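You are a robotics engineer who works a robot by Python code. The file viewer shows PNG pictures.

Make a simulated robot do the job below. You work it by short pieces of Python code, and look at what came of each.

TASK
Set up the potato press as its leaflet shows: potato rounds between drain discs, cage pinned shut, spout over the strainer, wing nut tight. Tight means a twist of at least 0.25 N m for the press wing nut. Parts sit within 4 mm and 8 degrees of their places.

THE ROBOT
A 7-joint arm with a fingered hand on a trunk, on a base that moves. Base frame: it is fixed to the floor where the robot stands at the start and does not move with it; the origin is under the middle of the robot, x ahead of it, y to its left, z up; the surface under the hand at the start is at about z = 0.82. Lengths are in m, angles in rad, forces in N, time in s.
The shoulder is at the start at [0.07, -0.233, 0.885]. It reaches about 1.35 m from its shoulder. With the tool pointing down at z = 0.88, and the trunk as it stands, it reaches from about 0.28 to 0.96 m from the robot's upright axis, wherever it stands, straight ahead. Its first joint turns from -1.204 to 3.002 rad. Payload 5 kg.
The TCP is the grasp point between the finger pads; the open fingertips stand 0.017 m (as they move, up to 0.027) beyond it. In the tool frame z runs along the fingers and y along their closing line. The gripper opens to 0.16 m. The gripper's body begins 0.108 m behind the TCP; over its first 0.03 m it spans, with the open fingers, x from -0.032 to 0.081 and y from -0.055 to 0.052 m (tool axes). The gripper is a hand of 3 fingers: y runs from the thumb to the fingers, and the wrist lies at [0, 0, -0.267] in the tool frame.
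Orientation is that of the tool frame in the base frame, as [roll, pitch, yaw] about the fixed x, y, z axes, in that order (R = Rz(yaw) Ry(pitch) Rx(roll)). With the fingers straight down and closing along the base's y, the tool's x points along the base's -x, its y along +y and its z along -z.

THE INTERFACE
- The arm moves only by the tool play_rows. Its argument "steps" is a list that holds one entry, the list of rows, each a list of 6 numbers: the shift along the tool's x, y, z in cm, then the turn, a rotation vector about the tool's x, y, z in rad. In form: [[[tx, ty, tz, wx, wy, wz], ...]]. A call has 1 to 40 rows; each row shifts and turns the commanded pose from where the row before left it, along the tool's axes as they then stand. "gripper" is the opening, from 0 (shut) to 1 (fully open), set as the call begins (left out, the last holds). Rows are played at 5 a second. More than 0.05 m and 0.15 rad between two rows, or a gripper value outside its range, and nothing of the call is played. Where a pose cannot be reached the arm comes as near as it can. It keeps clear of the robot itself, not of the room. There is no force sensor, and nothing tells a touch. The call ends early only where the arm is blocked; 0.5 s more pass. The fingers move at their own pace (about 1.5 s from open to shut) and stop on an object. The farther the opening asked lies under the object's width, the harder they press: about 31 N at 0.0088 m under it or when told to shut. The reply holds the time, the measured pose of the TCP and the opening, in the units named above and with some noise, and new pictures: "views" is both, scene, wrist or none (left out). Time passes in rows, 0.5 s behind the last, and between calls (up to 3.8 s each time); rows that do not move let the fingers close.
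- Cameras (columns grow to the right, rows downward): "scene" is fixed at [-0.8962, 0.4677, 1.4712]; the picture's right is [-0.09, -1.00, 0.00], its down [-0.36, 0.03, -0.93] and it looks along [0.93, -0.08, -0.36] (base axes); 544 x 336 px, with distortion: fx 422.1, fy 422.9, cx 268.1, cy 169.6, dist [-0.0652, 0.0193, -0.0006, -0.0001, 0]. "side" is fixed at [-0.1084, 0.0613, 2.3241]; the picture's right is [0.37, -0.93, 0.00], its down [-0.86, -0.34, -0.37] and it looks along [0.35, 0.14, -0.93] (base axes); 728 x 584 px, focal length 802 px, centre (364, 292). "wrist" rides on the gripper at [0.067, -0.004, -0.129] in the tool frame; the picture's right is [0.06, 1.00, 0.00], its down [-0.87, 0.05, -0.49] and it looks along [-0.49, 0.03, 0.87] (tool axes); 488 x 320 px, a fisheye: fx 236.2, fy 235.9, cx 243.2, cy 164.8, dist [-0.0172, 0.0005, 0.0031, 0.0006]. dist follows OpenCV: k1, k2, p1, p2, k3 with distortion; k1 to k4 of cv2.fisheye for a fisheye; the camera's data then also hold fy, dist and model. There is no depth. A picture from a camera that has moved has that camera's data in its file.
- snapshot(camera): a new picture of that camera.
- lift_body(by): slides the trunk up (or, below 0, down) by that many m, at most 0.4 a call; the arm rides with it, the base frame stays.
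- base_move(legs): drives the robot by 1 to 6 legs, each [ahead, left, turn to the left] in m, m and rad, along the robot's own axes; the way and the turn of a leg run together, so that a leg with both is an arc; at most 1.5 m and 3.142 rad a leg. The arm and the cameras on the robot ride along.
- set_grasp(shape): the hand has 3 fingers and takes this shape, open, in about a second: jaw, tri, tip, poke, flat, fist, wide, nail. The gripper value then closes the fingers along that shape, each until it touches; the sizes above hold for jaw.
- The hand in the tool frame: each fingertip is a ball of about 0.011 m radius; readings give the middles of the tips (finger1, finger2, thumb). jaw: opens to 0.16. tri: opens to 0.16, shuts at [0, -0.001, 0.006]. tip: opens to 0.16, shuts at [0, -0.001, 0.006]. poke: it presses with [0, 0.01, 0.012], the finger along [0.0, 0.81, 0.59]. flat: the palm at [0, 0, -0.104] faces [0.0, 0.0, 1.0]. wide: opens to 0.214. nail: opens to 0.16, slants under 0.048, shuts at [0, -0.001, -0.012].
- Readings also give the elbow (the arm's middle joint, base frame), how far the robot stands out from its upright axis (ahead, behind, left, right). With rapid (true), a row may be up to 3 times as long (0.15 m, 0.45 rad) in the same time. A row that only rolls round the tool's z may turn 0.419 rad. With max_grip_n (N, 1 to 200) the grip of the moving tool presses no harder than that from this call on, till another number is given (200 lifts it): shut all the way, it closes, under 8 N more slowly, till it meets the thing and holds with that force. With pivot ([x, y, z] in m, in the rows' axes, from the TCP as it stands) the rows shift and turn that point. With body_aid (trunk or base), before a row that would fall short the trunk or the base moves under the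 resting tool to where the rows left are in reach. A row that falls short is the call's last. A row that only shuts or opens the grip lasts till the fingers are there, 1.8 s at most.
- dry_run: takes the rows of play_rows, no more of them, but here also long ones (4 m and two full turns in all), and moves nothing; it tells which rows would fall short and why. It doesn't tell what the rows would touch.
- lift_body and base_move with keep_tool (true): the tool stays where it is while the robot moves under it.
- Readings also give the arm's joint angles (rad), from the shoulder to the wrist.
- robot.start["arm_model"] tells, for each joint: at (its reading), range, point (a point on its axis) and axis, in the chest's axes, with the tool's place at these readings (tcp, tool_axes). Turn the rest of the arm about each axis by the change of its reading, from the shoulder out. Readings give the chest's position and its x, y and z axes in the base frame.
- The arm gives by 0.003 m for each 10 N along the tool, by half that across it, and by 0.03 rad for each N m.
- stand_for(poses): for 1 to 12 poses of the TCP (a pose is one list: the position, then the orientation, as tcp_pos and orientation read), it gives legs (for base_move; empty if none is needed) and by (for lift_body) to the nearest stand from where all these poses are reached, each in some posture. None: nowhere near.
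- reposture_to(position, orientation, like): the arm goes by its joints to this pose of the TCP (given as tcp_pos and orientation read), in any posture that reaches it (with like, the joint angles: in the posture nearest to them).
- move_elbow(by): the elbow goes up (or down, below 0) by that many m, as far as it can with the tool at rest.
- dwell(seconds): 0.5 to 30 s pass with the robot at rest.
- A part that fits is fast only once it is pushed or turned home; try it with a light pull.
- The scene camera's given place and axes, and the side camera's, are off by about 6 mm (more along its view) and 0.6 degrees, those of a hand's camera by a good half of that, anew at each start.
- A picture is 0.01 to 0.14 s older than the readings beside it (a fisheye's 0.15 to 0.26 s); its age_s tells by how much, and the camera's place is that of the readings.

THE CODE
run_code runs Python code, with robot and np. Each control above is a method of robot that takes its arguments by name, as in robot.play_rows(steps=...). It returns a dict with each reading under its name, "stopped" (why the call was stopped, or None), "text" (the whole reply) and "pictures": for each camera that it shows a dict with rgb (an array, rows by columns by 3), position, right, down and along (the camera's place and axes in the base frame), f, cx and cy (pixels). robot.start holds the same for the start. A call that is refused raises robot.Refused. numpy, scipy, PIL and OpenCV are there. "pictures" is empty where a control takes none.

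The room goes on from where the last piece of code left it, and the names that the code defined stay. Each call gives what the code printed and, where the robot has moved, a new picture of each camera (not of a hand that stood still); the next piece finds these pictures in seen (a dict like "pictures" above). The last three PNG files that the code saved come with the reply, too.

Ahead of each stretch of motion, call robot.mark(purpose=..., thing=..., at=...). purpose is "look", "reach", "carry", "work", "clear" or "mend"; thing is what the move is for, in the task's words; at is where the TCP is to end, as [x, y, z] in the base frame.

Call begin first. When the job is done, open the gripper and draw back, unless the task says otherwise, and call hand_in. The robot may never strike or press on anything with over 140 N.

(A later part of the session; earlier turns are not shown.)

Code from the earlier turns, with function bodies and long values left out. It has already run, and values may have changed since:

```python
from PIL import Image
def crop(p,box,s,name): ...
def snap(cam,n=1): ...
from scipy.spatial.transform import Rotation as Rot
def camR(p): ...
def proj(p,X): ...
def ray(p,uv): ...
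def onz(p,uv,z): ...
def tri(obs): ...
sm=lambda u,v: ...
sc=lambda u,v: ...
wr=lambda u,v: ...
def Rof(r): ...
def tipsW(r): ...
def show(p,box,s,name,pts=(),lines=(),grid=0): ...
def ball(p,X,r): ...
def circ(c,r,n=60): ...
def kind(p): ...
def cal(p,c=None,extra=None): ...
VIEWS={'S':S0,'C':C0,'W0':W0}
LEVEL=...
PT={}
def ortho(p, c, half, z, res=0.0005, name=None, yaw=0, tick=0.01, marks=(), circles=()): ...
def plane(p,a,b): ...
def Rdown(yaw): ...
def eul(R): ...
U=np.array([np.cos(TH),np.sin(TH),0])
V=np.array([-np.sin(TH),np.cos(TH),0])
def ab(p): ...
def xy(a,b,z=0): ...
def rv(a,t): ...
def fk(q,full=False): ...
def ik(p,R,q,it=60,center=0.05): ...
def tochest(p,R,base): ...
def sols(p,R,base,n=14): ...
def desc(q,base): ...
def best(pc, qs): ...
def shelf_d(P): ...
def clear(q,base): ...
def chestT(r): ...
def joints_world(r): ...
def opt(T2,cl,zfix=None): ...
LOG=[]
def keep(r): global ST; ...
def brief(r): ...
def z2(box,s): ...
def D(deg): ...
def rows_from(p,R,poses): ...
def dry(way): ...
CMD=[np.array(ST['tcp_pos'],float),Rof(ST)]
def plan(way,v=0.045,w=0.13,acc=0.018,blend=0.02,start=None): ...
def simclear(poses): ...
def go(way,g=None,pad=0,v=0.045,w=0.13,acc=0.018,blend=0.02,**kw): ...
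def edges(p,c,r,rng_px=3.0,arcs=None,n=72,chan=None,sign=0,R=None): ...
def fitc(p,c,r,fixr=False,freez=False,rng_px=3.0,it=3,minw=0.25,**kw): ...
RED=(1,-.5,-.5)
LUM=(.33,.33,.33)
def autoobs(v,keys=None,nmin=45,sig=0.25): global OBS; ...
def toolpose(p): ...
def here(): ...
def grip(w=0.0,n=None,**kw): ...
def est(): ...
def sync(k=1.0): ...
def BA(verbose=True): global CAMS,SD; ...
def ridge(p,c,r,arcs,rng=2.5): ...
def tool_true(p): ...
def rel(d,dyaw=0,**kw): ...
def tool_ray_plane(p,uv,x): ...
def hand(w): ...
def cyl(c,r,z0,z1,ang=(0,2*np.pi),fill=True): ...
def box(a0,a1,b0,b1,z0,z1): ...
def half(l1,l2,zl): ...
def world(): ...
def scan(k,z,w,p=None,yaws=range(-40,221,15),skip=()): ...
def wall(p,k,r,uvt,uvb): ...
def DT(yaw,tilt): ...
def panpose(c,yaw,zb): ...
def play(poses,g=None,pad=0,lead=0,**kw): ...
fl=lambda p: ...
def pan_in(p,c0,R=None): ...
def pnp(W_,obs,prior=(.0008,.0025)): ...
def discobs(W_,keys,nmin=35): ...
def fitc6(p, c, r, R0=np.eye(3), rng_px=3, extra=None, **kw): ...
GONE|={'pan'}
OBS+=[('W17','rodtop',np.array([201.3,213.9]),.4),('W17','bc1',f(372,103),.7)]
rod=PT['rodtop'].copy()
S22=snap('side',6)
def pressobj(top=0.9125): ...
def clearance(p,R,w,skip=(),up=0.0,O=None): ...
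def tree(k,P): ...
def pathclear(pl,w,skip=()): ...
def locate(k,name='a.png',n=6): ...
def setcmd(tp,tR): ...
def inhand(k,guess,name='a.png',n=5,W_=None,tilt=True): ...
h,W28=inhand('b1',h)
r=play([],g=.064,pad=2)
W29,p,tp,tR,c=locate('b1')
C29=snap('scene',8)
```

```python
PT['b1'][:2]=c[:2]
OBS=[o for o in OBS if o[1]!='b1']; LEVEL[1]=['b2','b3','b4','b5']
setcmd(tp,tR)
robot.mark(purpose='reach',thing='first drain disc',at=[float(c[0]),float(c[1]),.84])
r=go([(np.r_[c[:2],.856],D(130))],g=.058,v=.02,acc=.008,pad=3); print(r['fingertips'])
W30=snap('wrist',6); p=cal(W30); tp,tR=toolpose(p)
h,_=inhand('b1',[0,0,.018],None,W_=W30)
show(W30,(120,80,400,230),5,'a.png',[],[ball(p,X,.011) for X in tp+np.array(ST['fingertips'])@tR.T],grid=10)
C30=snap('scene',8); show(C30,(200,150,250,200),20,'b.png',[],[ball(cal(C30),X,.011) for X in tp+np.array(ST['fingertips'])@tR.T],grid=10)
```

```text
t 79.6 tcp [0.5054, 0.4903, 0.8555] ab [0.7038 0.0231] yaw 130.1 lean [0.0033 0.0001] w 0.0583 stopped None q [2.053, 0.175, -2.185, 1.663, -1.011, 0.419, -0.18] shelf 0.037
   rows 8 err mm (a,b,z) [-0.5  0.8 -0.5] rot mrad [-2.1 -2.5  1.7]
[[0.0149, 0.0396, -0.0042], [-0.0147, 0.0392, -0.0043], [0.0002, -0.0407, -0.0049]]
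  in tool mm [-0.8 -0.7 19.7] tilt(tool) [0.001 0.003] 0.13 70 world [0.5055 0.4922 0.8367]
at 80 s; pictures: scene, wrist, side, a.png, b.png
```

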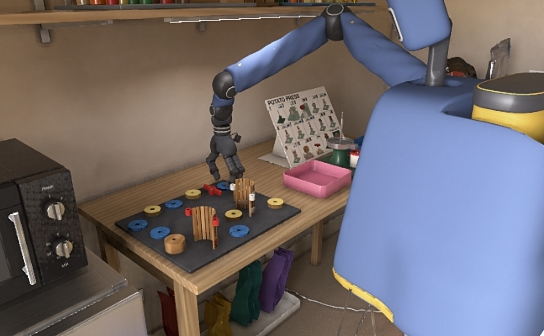

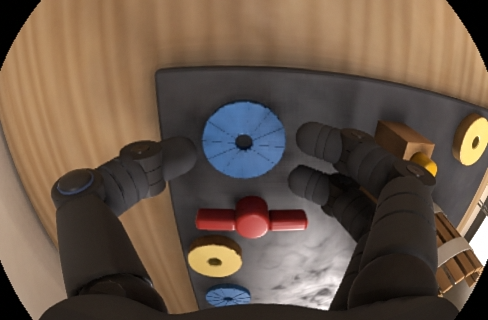

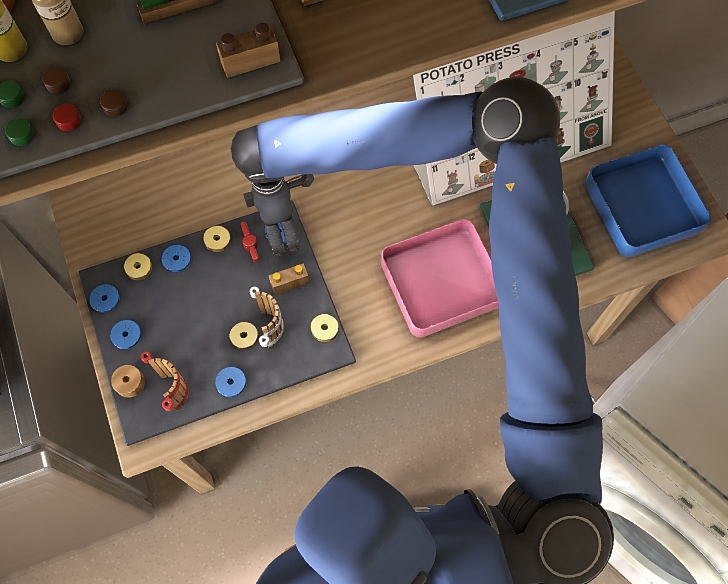

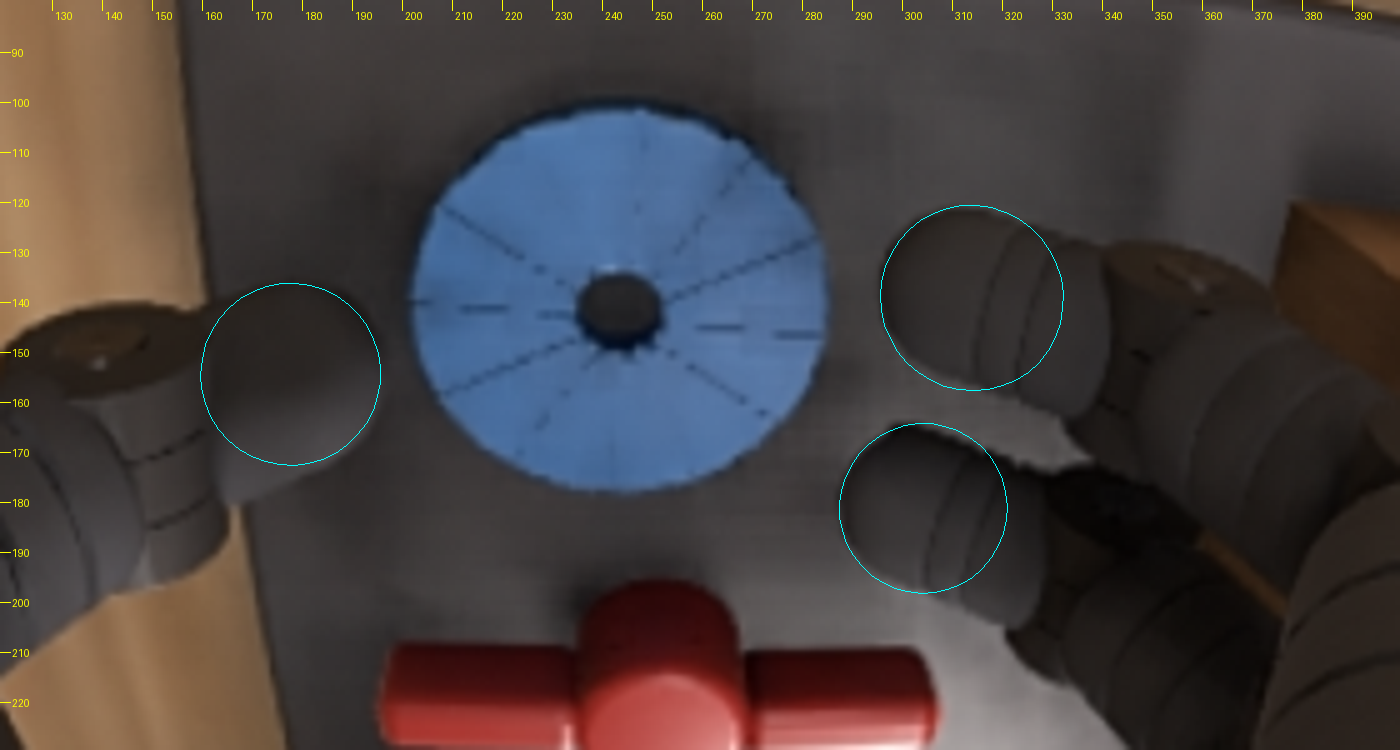

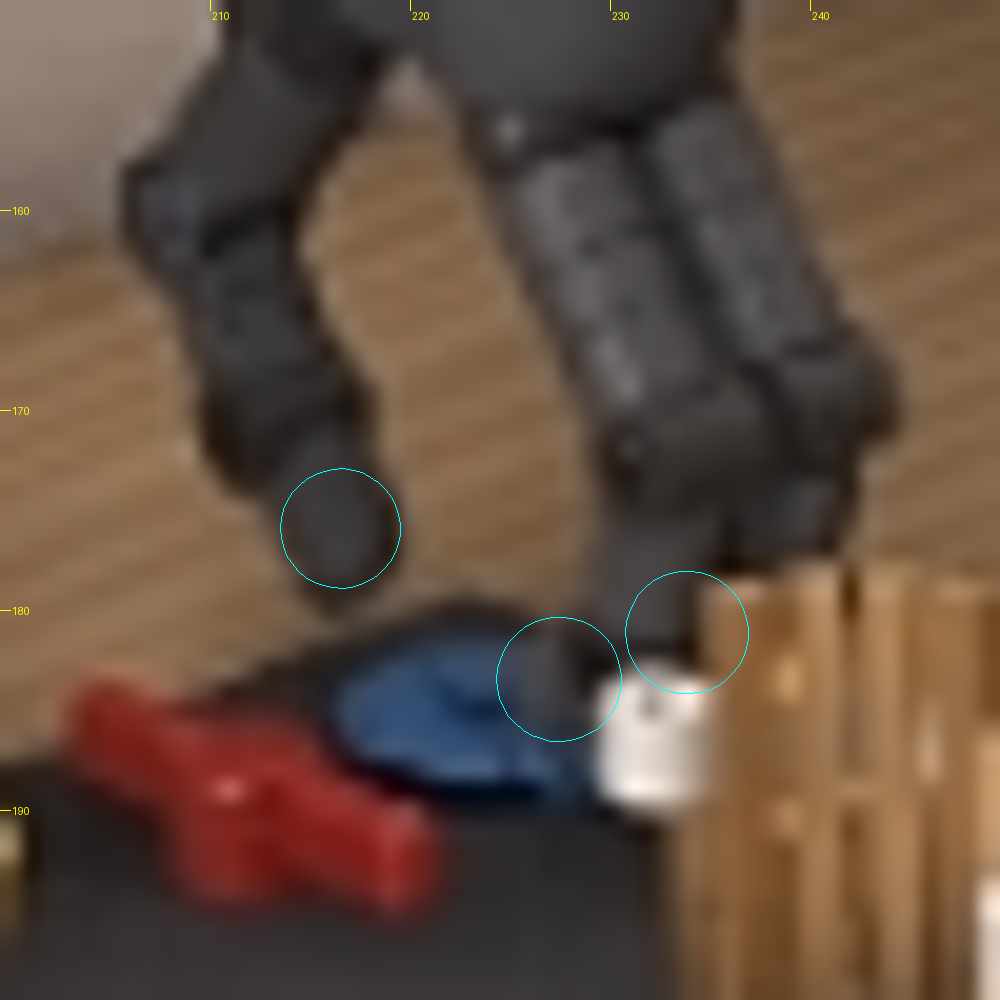

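```python
r=go([(CMD[0]+CMD[1]@np.array([-.0005,-.0017,0])+[0,0,-.020],CMD[1])],v=.008,acc=.004,pad=1); print(r['fingertips'])
r=play([],g=0,pad=5,max_grip_n=8); print(r['fingertips'])
h,W31=inhand('b1',[0,0,.002],None)
p=cal(W31); tp,tR=toolpose(p)
show(W31,(140,90,360,220),6,'a.png',[],[ball(p,X,.011) for X in tp+np.array(ST['fingertips'])@tR.T],grid=10)
```

```text
t 80.8 tcp [0.508, 0.4912, 0.8406] ab [0.7063 0.022 ] yaw 129.98 lean [0.0043 0.0036] w 0.0585 stopped None q [2.037, 0.169, -2.201, 1.66, -0.991, 0.4, -0.178] shelf 0.038
   rows 5 err mm (a,b,z) [ 0.3 -0.7  4.6] rot mrad [-0.2 -5.6 -0.3]
[[0.0149, 0.0396, -0.0042], [-0.0147, 0.0392, -0.0043], [0.0002, -0.0411, -0.0063]]
t 82.2 tcp [0.5082, 0.491, 0.8367] ab [0.7063 0.0218] yaw 130.04 lean [0.004  0.0008] w 0.0462 stopped None q [2.033, 0.169, -2.203, 1.66, -0.991, 0.4, -0.178] shelf 0.038
   rows 5 err mm (a,b,z) [ 0.4 -1.   0.7] rot mrad [-2.1 -3.5  0.7]
[[0.0149, 0.0317, -0.0108], [-0.0148, 0.0332, -0.0113], [0.0004, -0.0366, -0.0108]]
  in tool mm [-1.8 -0.7  0.1] tilt(tool) [ 0.011 -0.01 ] 0.19 53 world [0.5072 0.4936 0.8366]
at 82 s; pictures: scene, wrist, side, a.png
```

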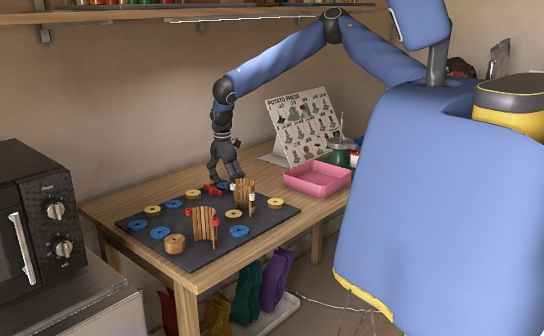

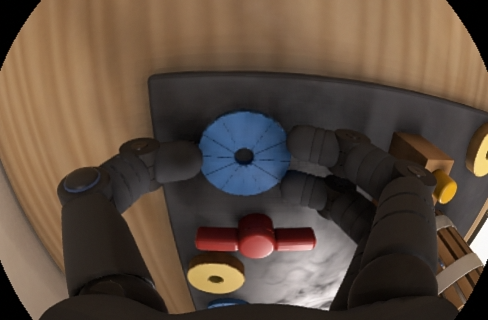

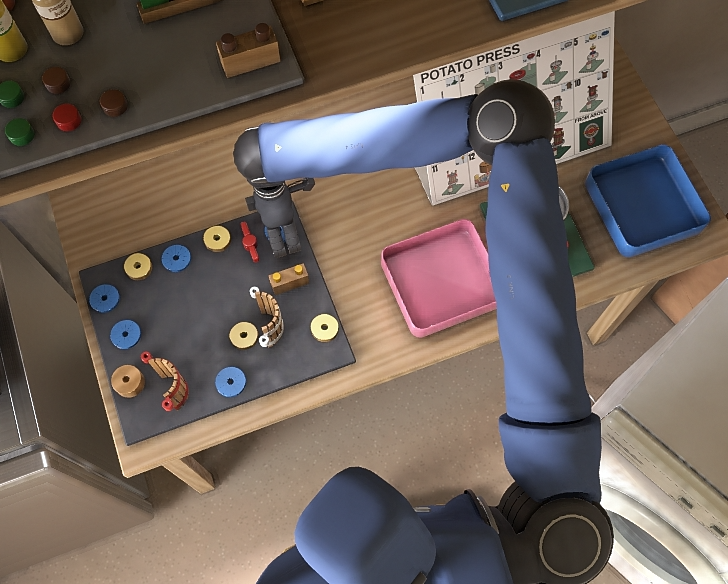

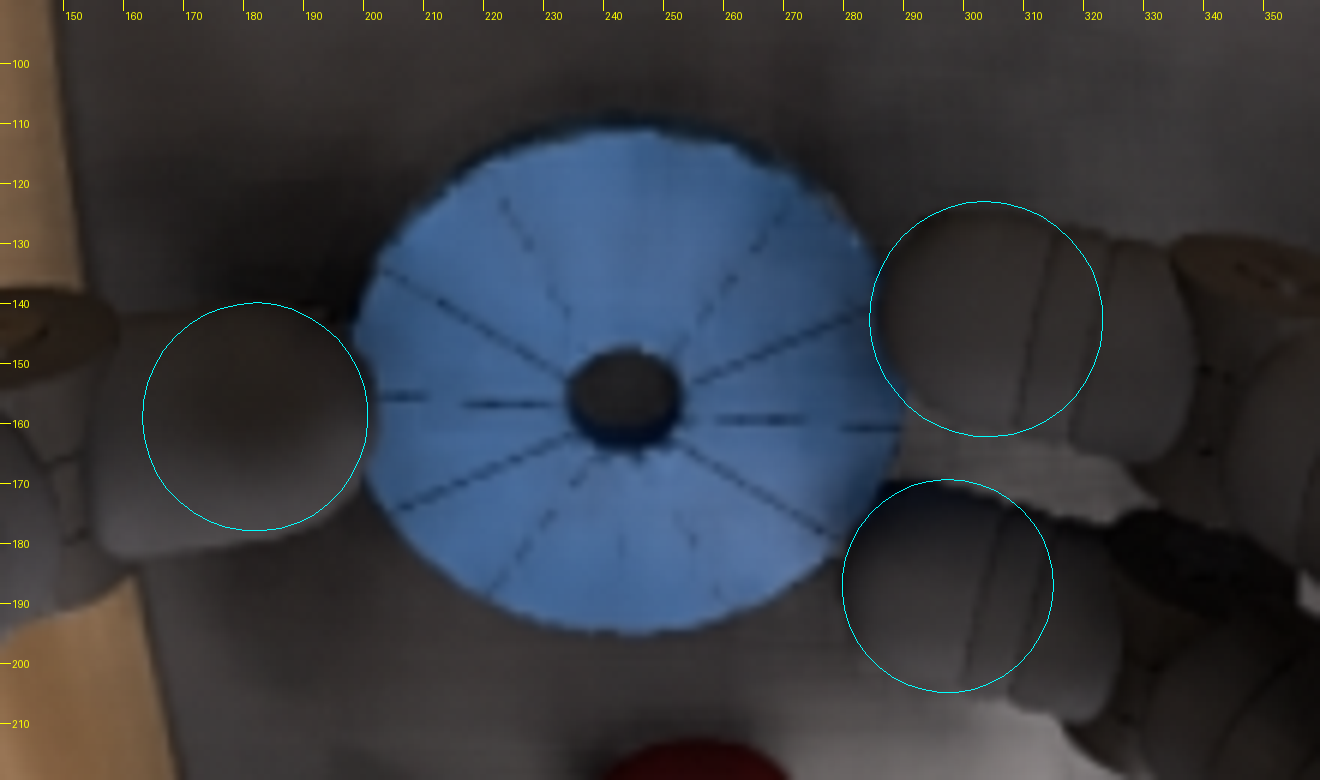

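```python
robot.mark(purpose='carry',thing='first drain disc',at=[.714,.011,.945])
r=go([(CMD[0]+[0,0,.035],CMD[1])],v=.008,acc=.004,pad=2); print(r['fingertips'])
h,W32=inhand('b1',h)
```

```text
t 83.9 tcp [0.508, 0.4918, 0.8708] ab [0.7067 0.0225] yaw 130.04 lean [0.004  0.0008] w 0.0456 stopped None q [2.07, 0.175, -2.182, 1.658, -1.019, 0.438, -0.185] shelf 0.031
   rows 8 err mm (a,b,z) [ 0.8 -0.3 -0.2] rot mrad [-2.1 -3.5  0.7]
[[0.0149, 0.0317, -0.0108], [-0.0148, 0.0332, -0.0113], [-0.0001, -0.0359, -0.0125]]
  in tool mm [-2.3 -0.5  0.6] tilt(tool) [ 0.009 -0.004] 0.14 54 world [0.5074 0.4935 0.8708]
at 84 s; pictures: scene, wrist, side, a.png
```

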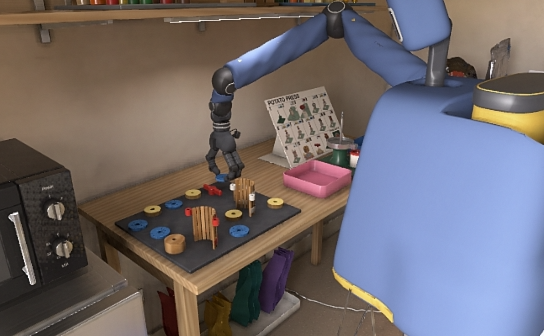

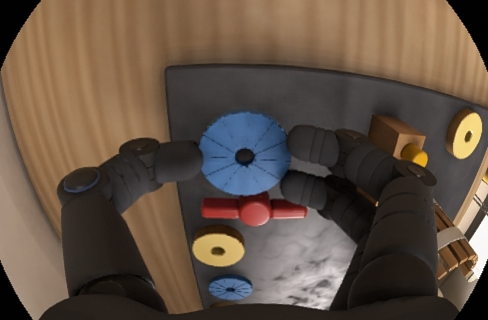

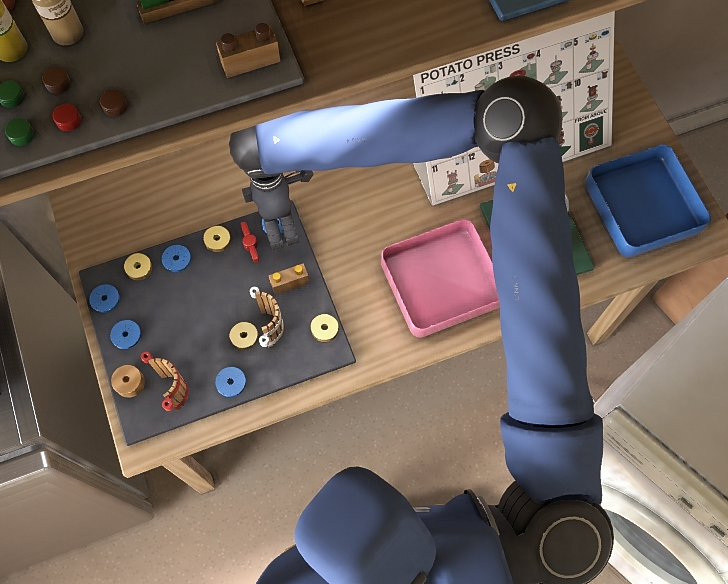

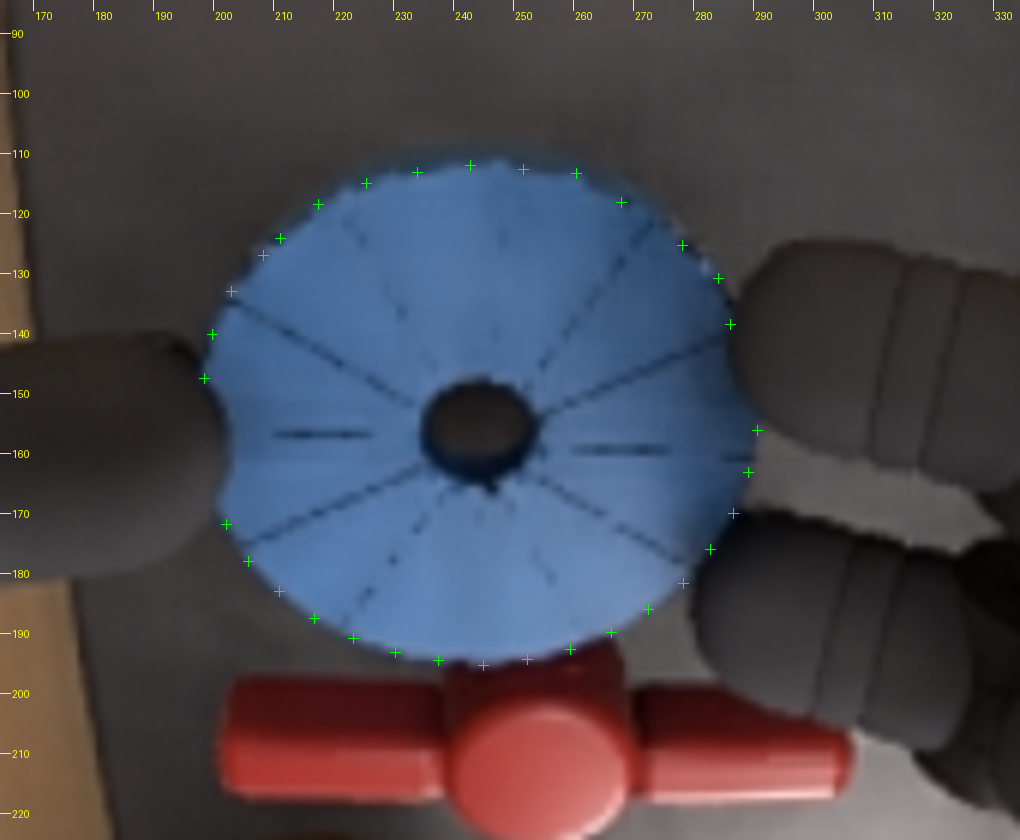

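```python
GONE|={'b1'}
sync(0.5)
YP=40
def hoverpose(h,thick,gap=.003,yaw=YP):
    R=D(yaw); return rod+[0,0,thick+gap]-R@h,R
def carry_way(p0,tg,R,via=None):
    a0,b0=ab(p0)
    w=via or []
    return w+[(xy(.49,-.30,tg[2]-.02),D(YP+12)),(tg-.012*U+.04*V+[0,0,.005],R),(tg+[0,0,.005],R),(tg,R)]
tg,R=hoverpose(h,.0068); print(tg)
way=carry_way(CMD[0],tg,R,[(xy(.675,-.02,.915),D(122)),(xy(.56,-.13,.96),D(90))])
pl=plan(way,v=.04,acc=.012,blend=.008); sc_,q=simclear(pl); print(len(pl),sc_,q,min(pathclear(pl,.046)))
print(robot.dry_run(steps=[rows_from(CMD[0],CMD[1],pl)])['text'])
```

```text
[0.7118 0.0103 1.0596]
18 [0.0293 0.0277 0.0282 0.0373 0.0465 0.057  0.0678 0.0702 0.0667 0.0666 0.0701 0.0765 0.0698 0.0561 0.0425 0.0304 0.0217 0.0183] [ 2.5443  0.9621 -2.3863  1.8805 -1.4661  0.4837  0.655 ] (0.0026, 'rod')
every row is in reach
fingertips at the last pose, as now bent (base frame): [[0.68, 0.025, 1.07], [0.702, 0.045, 1.07], [0.735, -0.018, 1.071]]
at 84 s; pictures: scene, wrist, side
```

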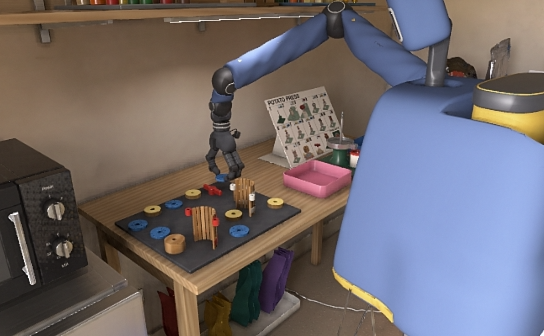

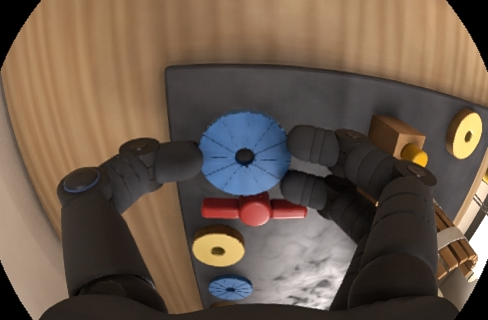

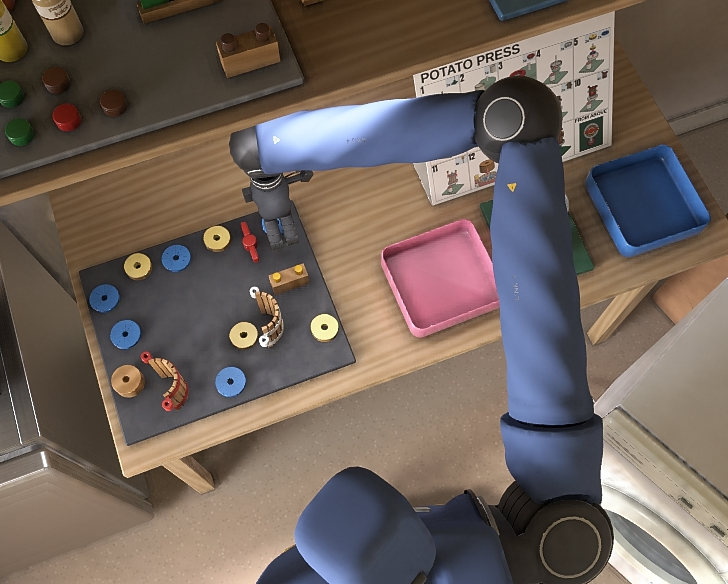

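```python
def carry_way(p0,tg,R,via=None):
    return (via or [])+[(xy(.485,-.33,tg[2]-.005),D(YP+12)),(tg-.025*U+.035*V+[0,0,.006],R),(tg+[0,0,.006],R),(tg+[0,0,.001],R)]
way=carry_way(CMD[0],tg,R,[(xy(.675,-.02,.915),D(122)),(xy(.56,-.13,.96),D(90))])
pl=plan(way,v=.04,acc=.010,blend=.005); print([np.r_[ab(a),a[2]].round(3).tolist() for a,b in pl[-7:]])
r=play(pl,pad=2)
```

```text
[[0.492, -0.31, 1.045], [0.489, -0.346, 1.056], [0.497, -0.384, 1.06], [0.506, -0.422, 1.064], [0.518, -0.449, 1.066], [0.529, -0.465, 1.065], [0.534, -0.471, 1.061]]
t 88.4 tcp [0.7066, 0.0099, 1.0666] ab [ 0.5297 -0.4678] yaw 40.37 lean [0.0074 0.0068] w 0.0457 stopped None q [2.539, 0.948, -2.391, 1.869, -1.454, 0.49, 0.648] shelf 0.025
   rows 21 err mm (a,b,z) [-4.1  3.2  6. ] rot mrad [  0.  -10.    6.5]
at 88 s; pictures: scene, wrist, side
```

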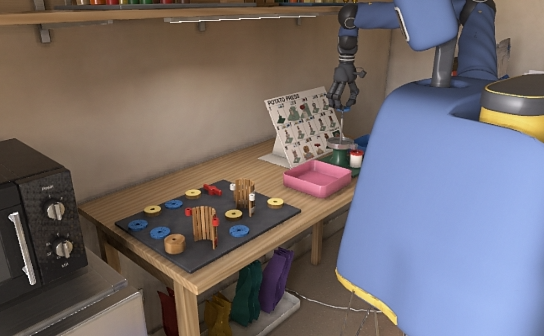

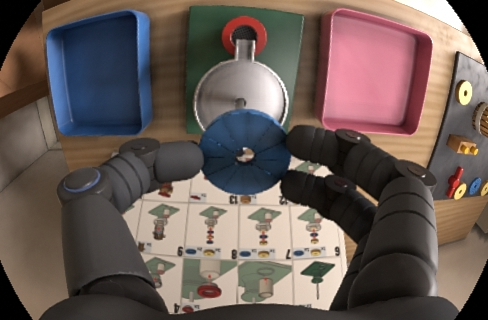

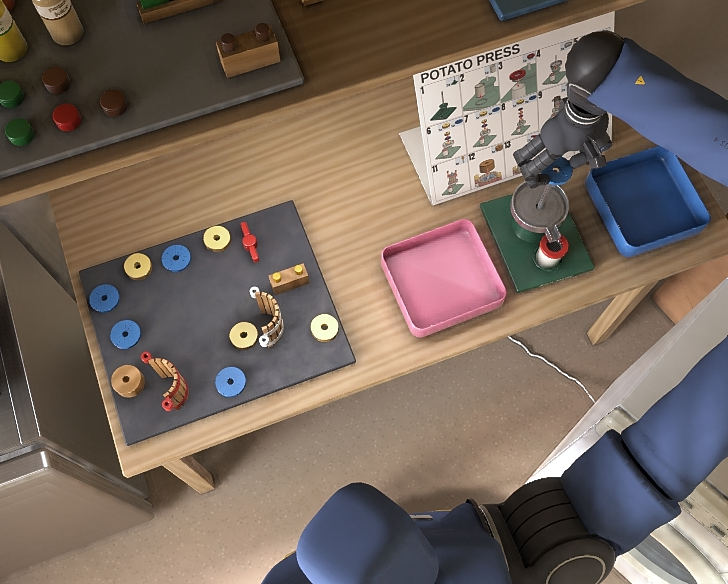

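```python
h,W33=inhand('b1',h,None,n=8); p=cal(W33); tp,tR=toolpose(p); print(tp,'disc top',tp+tR@h)
show(W33,(220,130,270,180),18,'a.png',proj(p,[rod]),[proj(p,circ(rod,.0035)),proj(p,circ(rod-[0,0,.0015],.005))],grid=5)
show(W33,(160,20,330,210),6,'b.png',proj(p,[PT['rodbot']+[0,0,.004]]),[proj(p,[rod,(rod+PT['rodbot'])/2,PT['rodbot']]),proj(p,circ(np.array([.653,-.041,.8985]),.0272))],grid=10)
```

```text
in tool mm [-0.7 -0.2  0.5] tilt(tool) [0.072 0.023] 0.22 54 world [0.7083 0.0113 1.0648]
[0.7076 0.011  1.0653] disc top [0.7083 0.0113 1.0648]
at 88 s; pictures: a.png, b.png
```

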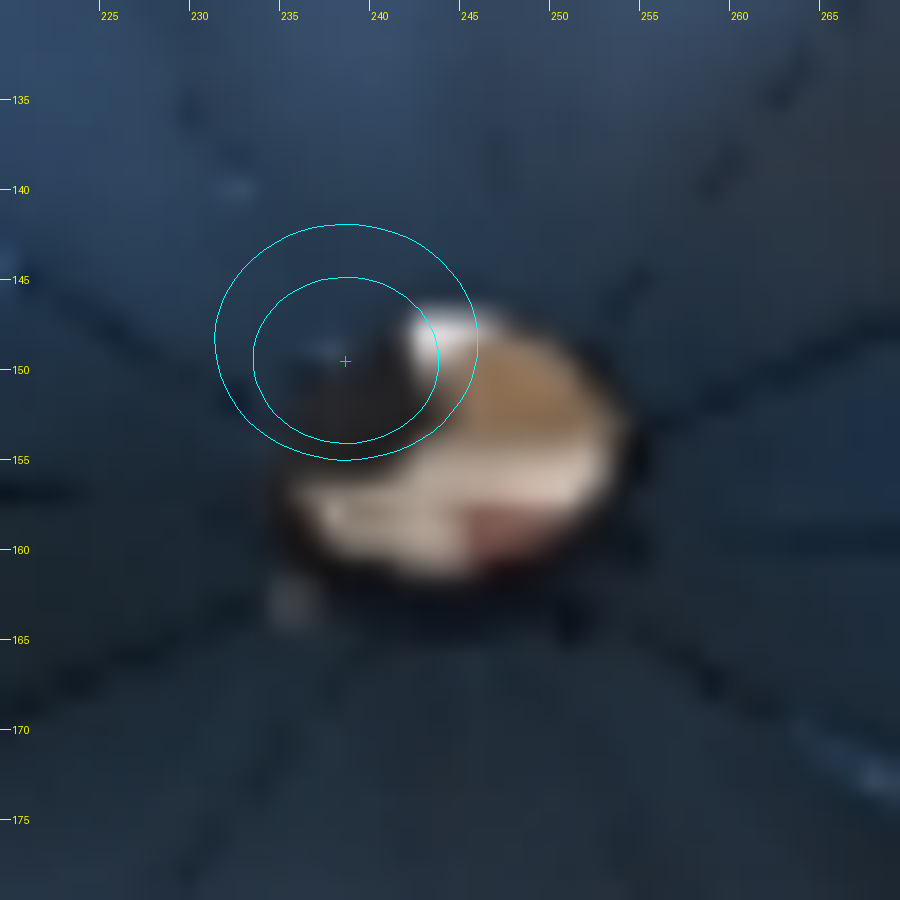

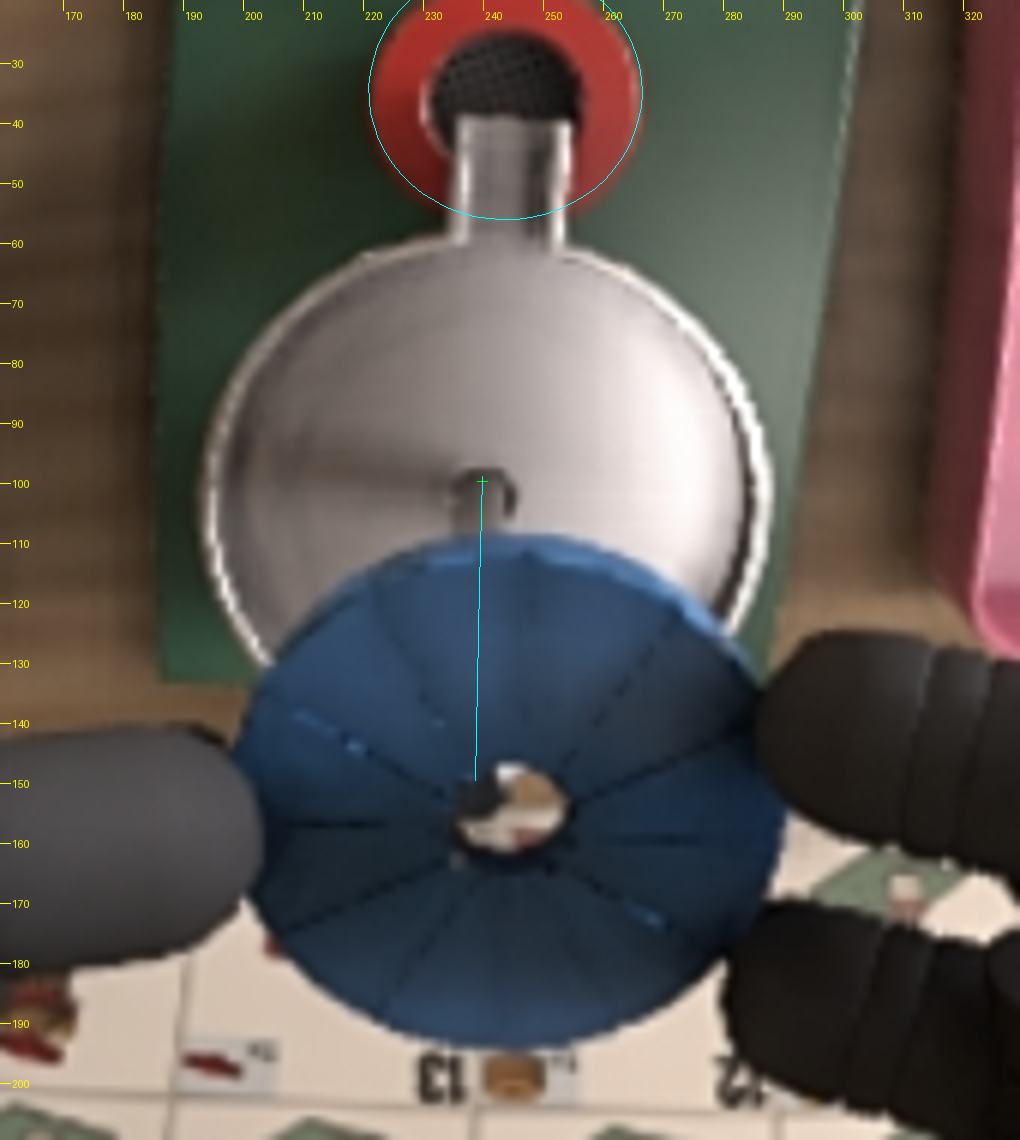

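```python
VIEWS['W33']=W33
show(W33,(170,0,320,40),10,'a.png',proj(p,[PT['bc1'],PT['bc4']]),grid=10)
PT['panP']=np.array([0.714,0.0106,0.9266]); PT['str2']=np.array([.653,-.0415,.8985])
def pressobs(p,verbose=True):
    out=[]
    c,rr,md,n,E=fitc(p,PT['panP'],.0558,fixr=True,chan=LUM,rng_px=4)
    if n>=25 and md<.4: out.append(('panP',proj(p,c)[0],.3))
    if verbose: print('pan',c,round(md,2),n)
    try:
        c,rr,md,n,E=fitc(p,PT['str2'],.0272,fixr=True,chan=RED,rng_px=4)
        if n>=22 and md<.45: out.append(('str2',proj(p,c)[0],.35))
        if verbose: print('str',c,round(md,2),n)
    except Exception as e: pass
    return out
VIEWS['S22']=S22
S33=snap('side',6); VIEWS['S33']=S33
for v,w in [('W33','W33'),('W22','W22'),('S','S33')]:
    for k,uv,s in pressobs(cal(VIEWS[w])): OBS.append((v,k,uv,s))
for v in ['W18','W12','W17']:
    p_=cal(VIEWS[v]); c,rr,md,n,E=fitc(p_,PT['str2'],.0272,fixr=True,chan=RED,rng_px=4); print(v,c,md,n); OBS.append((v,'str2',proj(p_,c)[0],.4))
OBS+=[('W18','rodtop',np.array([239.6,142.7]),.3),('W33','rodtop',np.array([238.4,151.2]),.4)]
f=z2((160,20),6); OBS+=[('W33','bc3',f(160,681),.7)]
BA()
for n in ['rodtop','rodbot','panP','str2','ring']: print(n,PT[n],ab(PT[n]),SD[n])
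p=CAMS['W33']; tp,tR=tool_true(p); print('tcp',tp,tR[:2,2])
```

```text
pan [0.7161 0.0143 0.9266] 0.29 36
str [ 0.655  -0.0389  0.8985] 0.2 61
pan [0.714  0.0107 0.9266] 0.19 22
str [ 0.6526 -0.0434  0.8985] 0.39 24
pan [0.7131 0.0125 0.9266] 0.1 57
str [ 0.6494 -0.0406  0.8985] 0.19 47
W18 [ 0.652  -0.0409  0.8985] 0.003934961411827026 41
W12 [ 0.6527 -0.0416  0.8985] 0.5229071193938919 29
W17 [ 0.6525 -0.0419  0.8985] 0.30035845252132687 28
side [ 0.0002 -0.0012  0.0018 -0.0018  0.0012 -0.0044] sd [0.0033 0.0036 0.002  0.0023 0.0021 0.0012]
scene [ 0.0088  0.0056 -0.009  -0.0189  0.0028  0.0018] sd [0.003  0.003  0.0032 0.0024 0.0023 0.0021]
wrist [-0.0018  0.001   0.0018 -0.0008  0.0059  0.0007] sd [0.0007 0.0007 0.001  0.0016 0.0018 0.0016]
C rms 0.27 [] 
W0 rms 0.32 [] [-0.1  0.5 -0.1 -2.  -0.6  0.7]
S rms 0.23 [] 
W1 rms 0.27 [] [-0.  -0.1 -0.4  0.1  1.4 -1.6]
W2 rms 0.2 [] [-1.   1.2  1.3 -2.1 -1.5  0.6]
W5 rms 0.2 [] [ 0.1 -0.  -0.9 -0.1  0.2 -0.7]
W3 rms 0.24 [] [-0.2 -0.6 -0.8  0.8 -1.8  2.2]
W9 rms 0.09 [] [-0.1  0.4  0.3  0.3  0.6 -2. ]
Wa rms 0.1 [] [-0.1  0.1 -1.  -1.1 -0.6 -0.6]
W10 rms 0.22 [] [-0.  -0.1  0.6 -0.  -0.2 -0.4]
W13 rms 0.12 [] [ 0.6 -0.   0.8  0.8  0.8  0.9]
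W17 rms 0.44 [] [ 0.1 -0.4  0.   0.3  2.5  1.2]
W33 rms 0.15 [] [-0.  -0.3 -0.6  4.8  0.1  0.1]
W22 rms 0.1 [] [ 0.7  1.1  0.5 -1.5  0.7  0.6]
W18 rms 0.15 [] [-0.2 -0.3  0.4 -0.5 -0.8 -0.9]
W12 rms 0.09 [] [ 0.1 -1.  -0.   1.2  0.1 -0. ]
rodtop [0.7141 0.0113 1.0486] [ 0.5362 -0.4717] [0.0009 0.0009 0.0014]
rodbot [0.7142 0.0114 0.9081] [ 0.5363 -0.4718] [0.0009 0.0009 0.0015]
panP [0.7149 0.0131 0.9246] [ 0.538 -0.471] [0.0011 0.001  0.0025]
str2 [ 0.6532 -0.0406  0.893 ] [ 0.4562 -0.4693] [0.0009 0.0008 0.002 ]
ring [ 0.6504 -0.0389  0.8421] [ 0.4553 -0.4661] [0.0012 0.0009 0.0028]
tcp [0.7068 0.0102 1.0653] [0.0027 0.0042]
at 88 s; pictures: a.png
```

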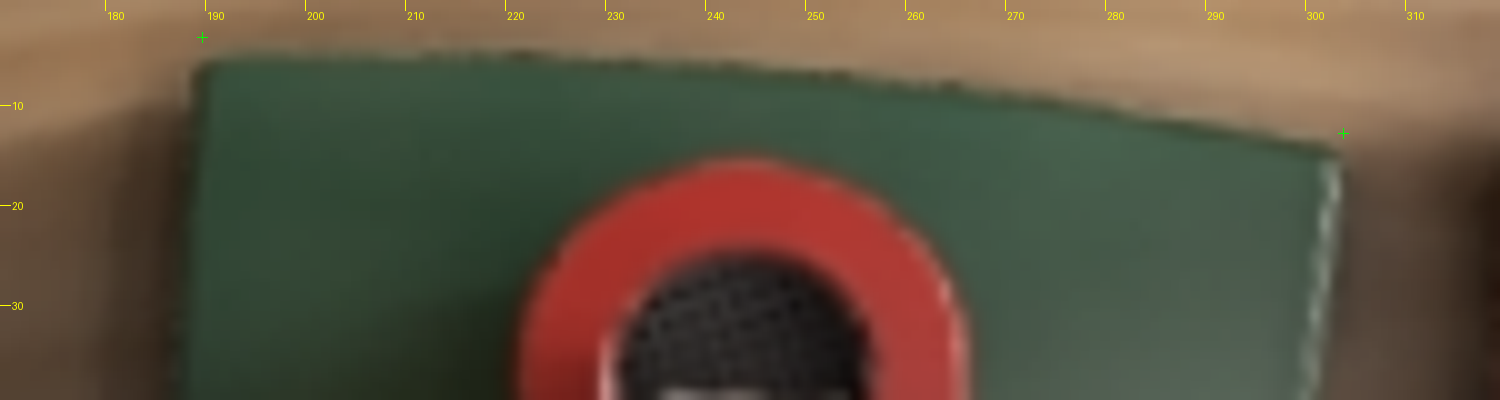

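```python
rod=PT['rodtop'].copy()
h,_=inhand('b1',[-.0023,-.0005,.0006],None,W_=W32)
print('disc',tp+tR@h)
CMD[0]=tp.copy(); CMD[1]=Rot.from_matrix([tR,Rof(ST)]).mean().as_matrix()
tg,R=hoverpose(h,.0068,.002); print(tg-CMD[0])
r=go([(tg+[0,0,.003],R),(tg,R)],v=.006,acc=.004,blend=.001,pad=3)
def tipview(h,thick,name='a.png',n=6):
    W_=snap('wrist',n); p=pnp(W_,[(PT[k],uv,s) for k,uv,s in pressobs(cal(W_),False)]); tp,tR=tool_true(p)
    top=tp+tR@h; print('tcp',tp,'hole-rod mm (a,b,z of underside)',(1000*np.r_[ab(top-rod),top[2]-thick-rod[2]]).round(1))
    uv=proj(p,top)[0].astype(int); ideal=np.r_[top[:2],rod[2]]
    a=show(W_,(uv[0]-20,uv[1]-22,uv[0]+20,uv[1]+18),16,None,proj(p,[ideal]),[proj(p,circ(ideal,.0035)),proj(p,circ(ideal-[0,0,.0015],.005))],grid=5)
    b=show(W_,(uv[0]-20,uv[1]-22,uv[0]+20,uv[1]+18),16,None,proj(p,[rod]),grid=5)
    im=Image.new('RGB',(1280,640)); im.paste(a,(0,0)); im.paste(b,(640,0)); im.save(name); print('ideal tip px',proj(p,ideal)[0],'map tip px',proj(p,rod)[0])
    return W_,p,tp,tR
W34,p,tp,tR=tipview(h,.0068)
```

```text
in tool mm [-2.2 -0.4  1. ] tilt(tool) [ 0.008 -0.003] 0.13 56 world [0.5073 0.4934 0.8704]
disc [0.7088 0.0113 1.0643]
[ 0.0054  0.0001 -0.007 ]
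t 89.2 tcp [0.7065, 0.0117, 1.0646] ab [ 0.5308 -0.4664] yaw 40.77 lean [0.0118 0.0123] w 0.0457 stopped stopped in row 3: the arm was blocked; the commanded pose is now the measured one q [2.538, 0.946, -2.388, 1.871, -1.45, 0.489, 0.649] shelf 0.026
   rows 6 err mm (a,b,z) [-3.2  4.9  6.2] rot mrad [  1.  -17.   13.5]
clock: 89.2
tcp_pos: [0.7065, 0.0117, 1.0646]
orientation: [3.14, 0.017, -2.43]
width: 0.0457
shape: nail
fingertips: [[0.0149, 0.0317, -0.0108], [-0.0148, 0.0332, -0.0113], [-0.0001, -0.0359, -0.0125]]
joint angles: [2.538, 0.946, -2.388, 1.871, -1.45, 0.489, 0.649]
elbow: [0.5198, -0.376, 1.4391]
joints allow a turn about the tool's z of: [2.269, -3.665]
trunk travel left (down, up): [-0.555, 0.385]
robot x, y, heading: [-0.1084, 0.0001, 0.626]
stands out: [0.727, 0.281, 0.28, 0.779]
chest position: [-0.1122, -0.0067, 1.164]
chest axes: [[0.8097, 0.5868, 0.0064], [-0.5868, 0.8097, 0.0031], [-0.0033, -0.0063, 1.0]]
stopped in row 3: the arm was blocked; the commanded pose is now the measured one
pnp [-0.4  0.2 -0.1 -0.2 -1.2  0.1] [[-0.1, 0.1], [0.1, -0.1]]
tcp [0.7097 0.0123 1.0649] hole-rod mm (a,b,z of underside) [-0.4  3.2  8.6]
ideal tip px [243.8251 146.2702] map tip px [239.0893 146.6745]
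at 89 s; pictures: scene, wrist, side, a.png
```

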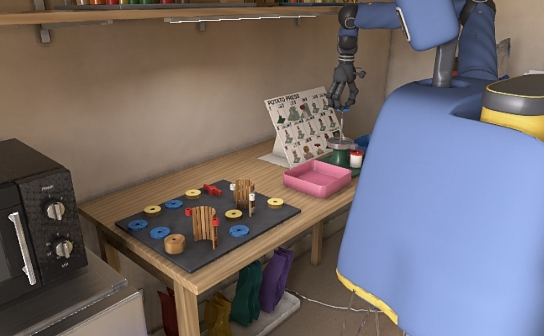

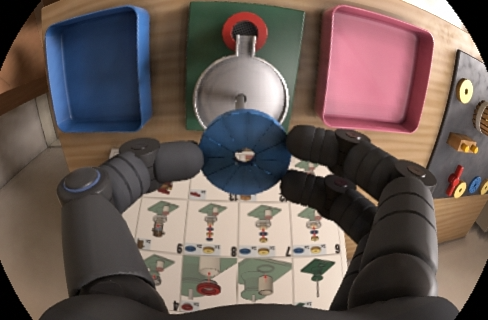

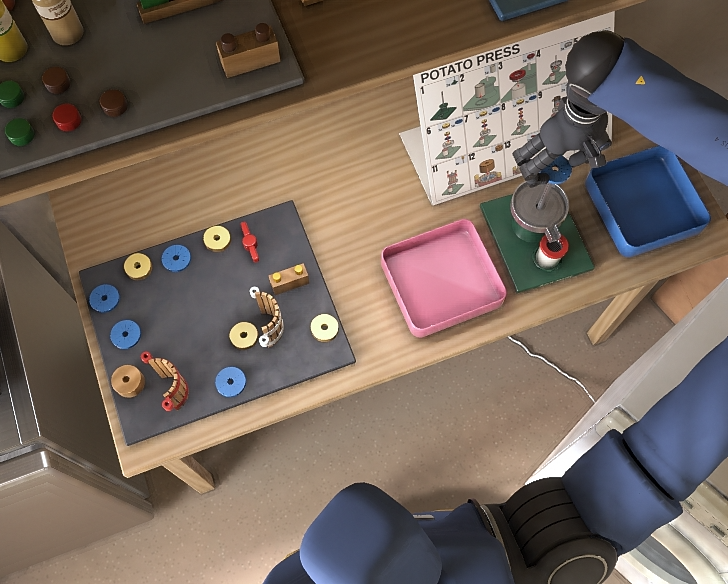

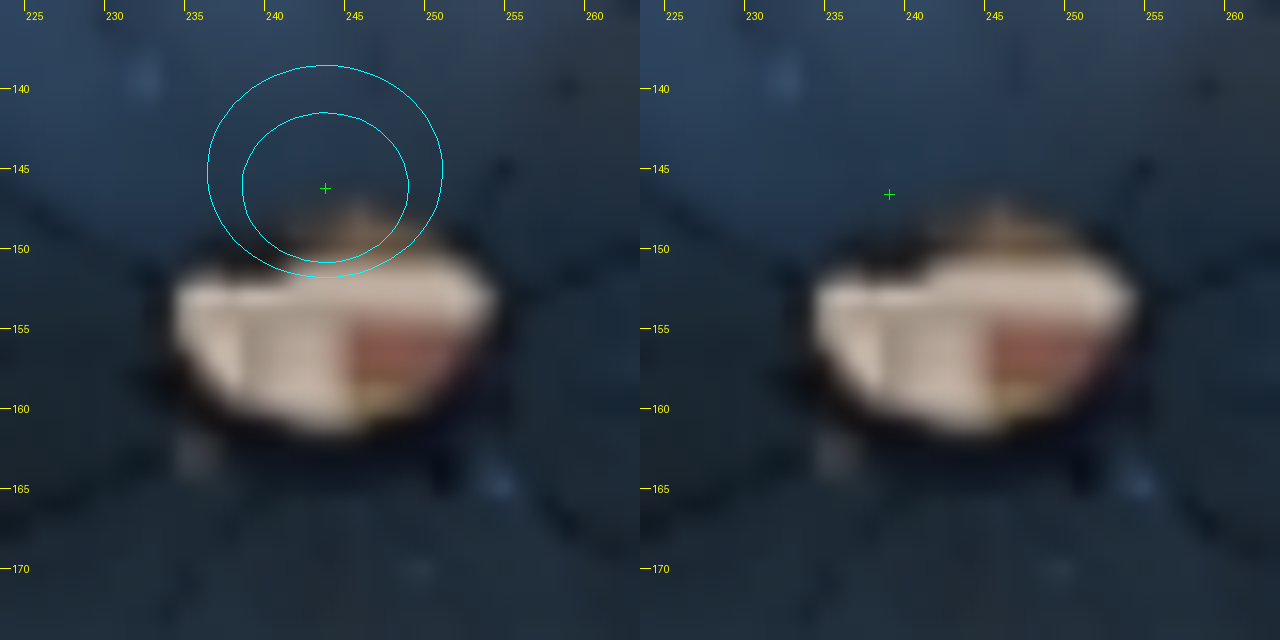

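```python
sync(1.0)
robot.mark(purpose='mend',thing='first drain disc (get the arm off the shelf)',at=fl(CMD[0]-.03*U))
r=go([(CMD[0]-.03*U,D(40))],v=.015,acc=.008,pad=2)
for L in LOG:
    JW=joints_world(L); t=np.linspace(0,1,10)[:,None]; d=shelf_d(JW[3]+(JW[4]-JW[3])*t)
    print(L['clock'],L['chest position'],np.array(L['chest axes'])[2,:2],'elb',round(d[0],3),'fore',round(d.min(),3),int(d.argmin()),'j5',round(d[-1],3),ab(JW[4]).round(3),JW[4][2].round(3),'j6',shelf_d(JW[5]).round(3))
```

```text
t 91.0 tcp [0.6908, -0.0084, 1.0637] ab [ 0.5057 -0.4707] yaw 39.68 lean [-0.0067 -0.0061] w 0.0457 stopped None q [2.618, 0.972, -2.436, 1.944, -1.464, 0.506, 0.688] shelf 0.045
   rows 5 err mm (a,b,z) [ 3.6 -3.8 -1. ] rot mrad [-0.   9.  -5.5]
2.2 [-0.1065, 0.0015, 0.8845] [0.0029 0.0008] elb 0.375 fore 0.294 9 j5 0.294 [0.275 0.267] 1.414 j6 [0.213]
6.9 [-0.1054, 0.0018, 1.1628] [0.0034 0.0013] elb 0.214 fore 0.214 0 j5 0.26 [0.309 0.234] 1.45 j6 [0.213]
10.1 [-0.1024, 0.0009, 1.1642] [0.0051 0.0009] elb 0.137 fore 0.091 4 j5 0.137 [0.591 0.016] 1.288 j6 [0.224]
11.6 [-0.1031, 0.0029, 1.164] [0.0051 0.0008] elb 0.126 fore 0.112 3 j5 0.188 [0.597 0.013] 1.237 j6 [0.277]
13.3 [-0.103, 0.003, 1.164] [0.0052 0.0009] elb 0.127 fore 0.112 3 j5 0.188 [0.596 0.013] 1.237 j6 [0.277]
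17.5 [-0.1026, -0.0022, 1.1643] [ 0.0057 -0.0026] elb 0.486 fore 0.187 9 j5 0.187 [ 0.434 -0.442] 1.296 j6 [0.249]
18.8 [-0.1026, -0.0022, 1.1643] [ 0.0057 -0.0027] elb 0.49 fore 0.213 9 j5 0.213 [ 0.438 -0.455] 1.257 j6 [0.285]
19.8 [-0.1026, -0.0023, 1.1648] [ 0.0057 -0.0028] elb 0.489 fore 0.223 9 j5 0.223 [ 0.438 -0.457] 1.244 j6 [0.297]
20.9 [-0.1026, -0.0022, 1.1647] [ 0.0057 -0.0027] elb 0.489 fore 0.223 9 j5 0.223 [ 0.438 -0.457] 1.244 j6 [0.297]
25.8 [-0.1024, 0.0027, 1.1653] [0.0047 0.0015] elb 0.106 fore 0.096 2 j5 0.173 [0.564 0.119] 1.252 j6 [0.26]
27.0 [-0.1022, 0.0029, 1.1655] [0.0049 0.0016] elb 0.1 fore 0.1 0 j5 0.216 [0.57  0.121] 1.209 j6 [0.305]
28.3 [-0.1024, 0.0028, 1.1654] [0.0047 0.0015] elb 0.1 fore 0.1 0 j5 0.215 [0.57  0.121] 1.21 j6 [0.304]
32.5 [-0.1014, -0.0024, 1.1651] [ 0.0057 -0.0025] elb 0.486 fore 0.189 9 j5 0.189 [ 0.437 -0.447] 1.29 j6 [0.253]
34.2 [-0.1014, -0.0026, 1.1651] [ 0.0057 -0.0027] elb 0.487 fore 0.21 9 j5 0.21 [ 0.439 -0.454] 1.26 j6 [0.281]
35.5 [-0.1014, -0.0026, 1.1651] [ 0.0057 -0.0027] elb 0.487 fore 0.21 9 j5 0.21 [ 0.439 -0.454] 1.26 j6 [0.281]
40.2 [-0.1039, 0.0025, 1.1647] [0.0042 0.0019] elb 0.096 fore 0.087 2 j5 0.179 [0.58  0.176] 1.246 j6 [0.262]
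41.3 [-0.1035, 0.0027, 1.1648] [0.0046 0.002 ] elb 0.093 fore 0.093 0 j5 0.226 [0.582 0.175] 1.199 j6 [0.311]
43.8 [-0.1038, 0.0023, 1.1647] [0.0043 0.0017] elb 0.094 fore 0.094 0 j5 0.225 [0.583 0.175] 1.2 j6 [0.311]
45.8 [-0.1036, 0.0026, 1.1644] [0.0045 0.002 ] elb 0.113 fore 0.075 4 j5 0.119 [0.571 0.174] 1.306 j6 [0.199]
50.5 [-0.1035, -0.0027, 1.163] [ 0.0053 -0.003 ] elb 0.579 fore 0.255 9 j5 0.255 [ 0.314 -0.421] 1.415 j6 [0.228]
52.8 [-0.1018, -0.0028, 1.1638] [ 0.0057 -0.0027] elb 0.516 fore 0.159 9 j5 0.159 [ 0.41  -0.453] 1.414 j6 [0.149]
54.4 [-0.1019, -0.0029, 1.1638] [ 0.0056 -0.0028] elb 0.513 fore 0.156 9 j5 0.156 [ 0.416 -0.455] 1.395 j6 [0.16]
56.7 [-0.1044, -0.0036, 1.1638] [ 0.004  -0.0043] elb 0.514 fore 0.2 9 j5 0.2 [ 0.422 -0.471] 1.29 j6 [0.253]
60.4 [-0.1021, -0.0027, 1.1645] [ 0.0057 -0.0027] elb 0.511 fore 0.201 9 j5 0.201 [ 0.425 -0.47 ] 1.285 j6 [0.256]
64.2 [-0.1032, 0.002, 1.1642] [0.0051 0.0014] elb 0.12 fore 0.074 3 j5 0.174 [0.659 0.034] 1.251 j6 [0.257]
66.1 [-0.1034, 0.0017, 1.1642] [0.0049 0.0011] elb 0.106 fore 0.093 2 j5 0.223 [0.666 0.034] 1.202 j6 [0.309]
66.6 [-0.1037, 0.0015, 1.1642] [0.0047 0.0009] elb 0.105 fore 0.092 2 j5 0.222 [0.667 0.033] 1.203 j6 [0.309]
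68.5 [-0.1025, 0.002, 1.1648] [0.0046 0.0008] elb 0.11 fore 0.095 2 j5 0.223 [0.664 0.033] 1.202 j6 [0.309]
69.7 [-0.1039, 0.0011, 1.1659] [0.0042 0.0002] elb 0.108 fore 0.092 2 j5 0.222 [0.668 0.033] 1.203 j6 [0.308]
70.3 [-0.1034, 0.0016, 1.1657] [0.0046 0.0006] elb 0.108 fore 0.092 2 j5 0.222 [0.668 0.033] 1.203 j6 [0.308]
71.0 [-0.105, 0.0011, 1.1651] [0.0046 0.0009] elb 0.106 fore 0.092 2 j5 0.223 [0.667 0.034] 1.202 j6 [0.309]
73.1 [-0.1024, 0.0024, 1.165] [0.0052 0.0014] elb 0.113 fore 0.084 3 j5 0.193 [0.664 0.034] 1.232 j6 [0.277]
74.2 [-0.1031, 0.002, 1.1652] [0.0051 0.0013] elb 0.12 fore 0.071 3 j5 0.169 [0.662 0.035] 1.256 j6 [0.252]
75.1 [-0.103, 0.0021, 1.1653] [0.0052 0.0013] elb 0.12 fore 0.071 3 j5 0.169 [0.662 0.035] 1.256 j6 [0.252]
77.8 [-0.103, 0.0021, 1.1653] [0.0052 0.0013] elb 0.12 fore 0.072 3 j5 0.169 [0.662 0.035] 1.256 j6 [0.252]
79.6 [-0.1029, 0.0021, 1.1653] [0.0052 0.0014] elb 0.11 fore 0.093 2 j5 0.217 [0.665 0.032] 1.208 j6 [0.303]
80.8 [-0.1036, 0.0016, 1.1648] [0.0046 0.0009] elb 0.107 fore 0.096 2 j5 0.231 [0.667 0.031] 1.194 j6 [0.318]
82.2 [-0.103, 0.002, 1.1648] [0.0052 0.0013] elb 0.106 fore 0.096 1 j5 0.235 [0.669 0.031] 1.19 j6 [0.321]
83.9 [-0.1029, 0.0022, 1.1648] [0.0053 0.0014] elb 0.111 fore 0.087 2 j5 0.202 [0.666 0.032] 1.223 j6 [0.287]
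88.4 [-0.1135, -0.0042, 1.164] [-0.0045 -0.0046] elb 0.445 fore 0.069 9 j5 0.069 [ 0.5   -0.431] 1.416 j6 [0.101]
89.2 [-0.1122, -0.0067, 1.164] [-0.0033 -0.0063] elb 0.445 fore 0.07 9 j5 0.07 [ 0.5   -0.431] 1.414 j6 [0.103]
91.0 [-0.1025, -0.0019, 1.1643] [ 0.0057 -0.0023] elb 0.459 fore 0.089 9 j5 0.089 [ 0.48  -0.434] 1.413 j6 [0.113]
at 91 s; pictures: scene, wrist, side
```

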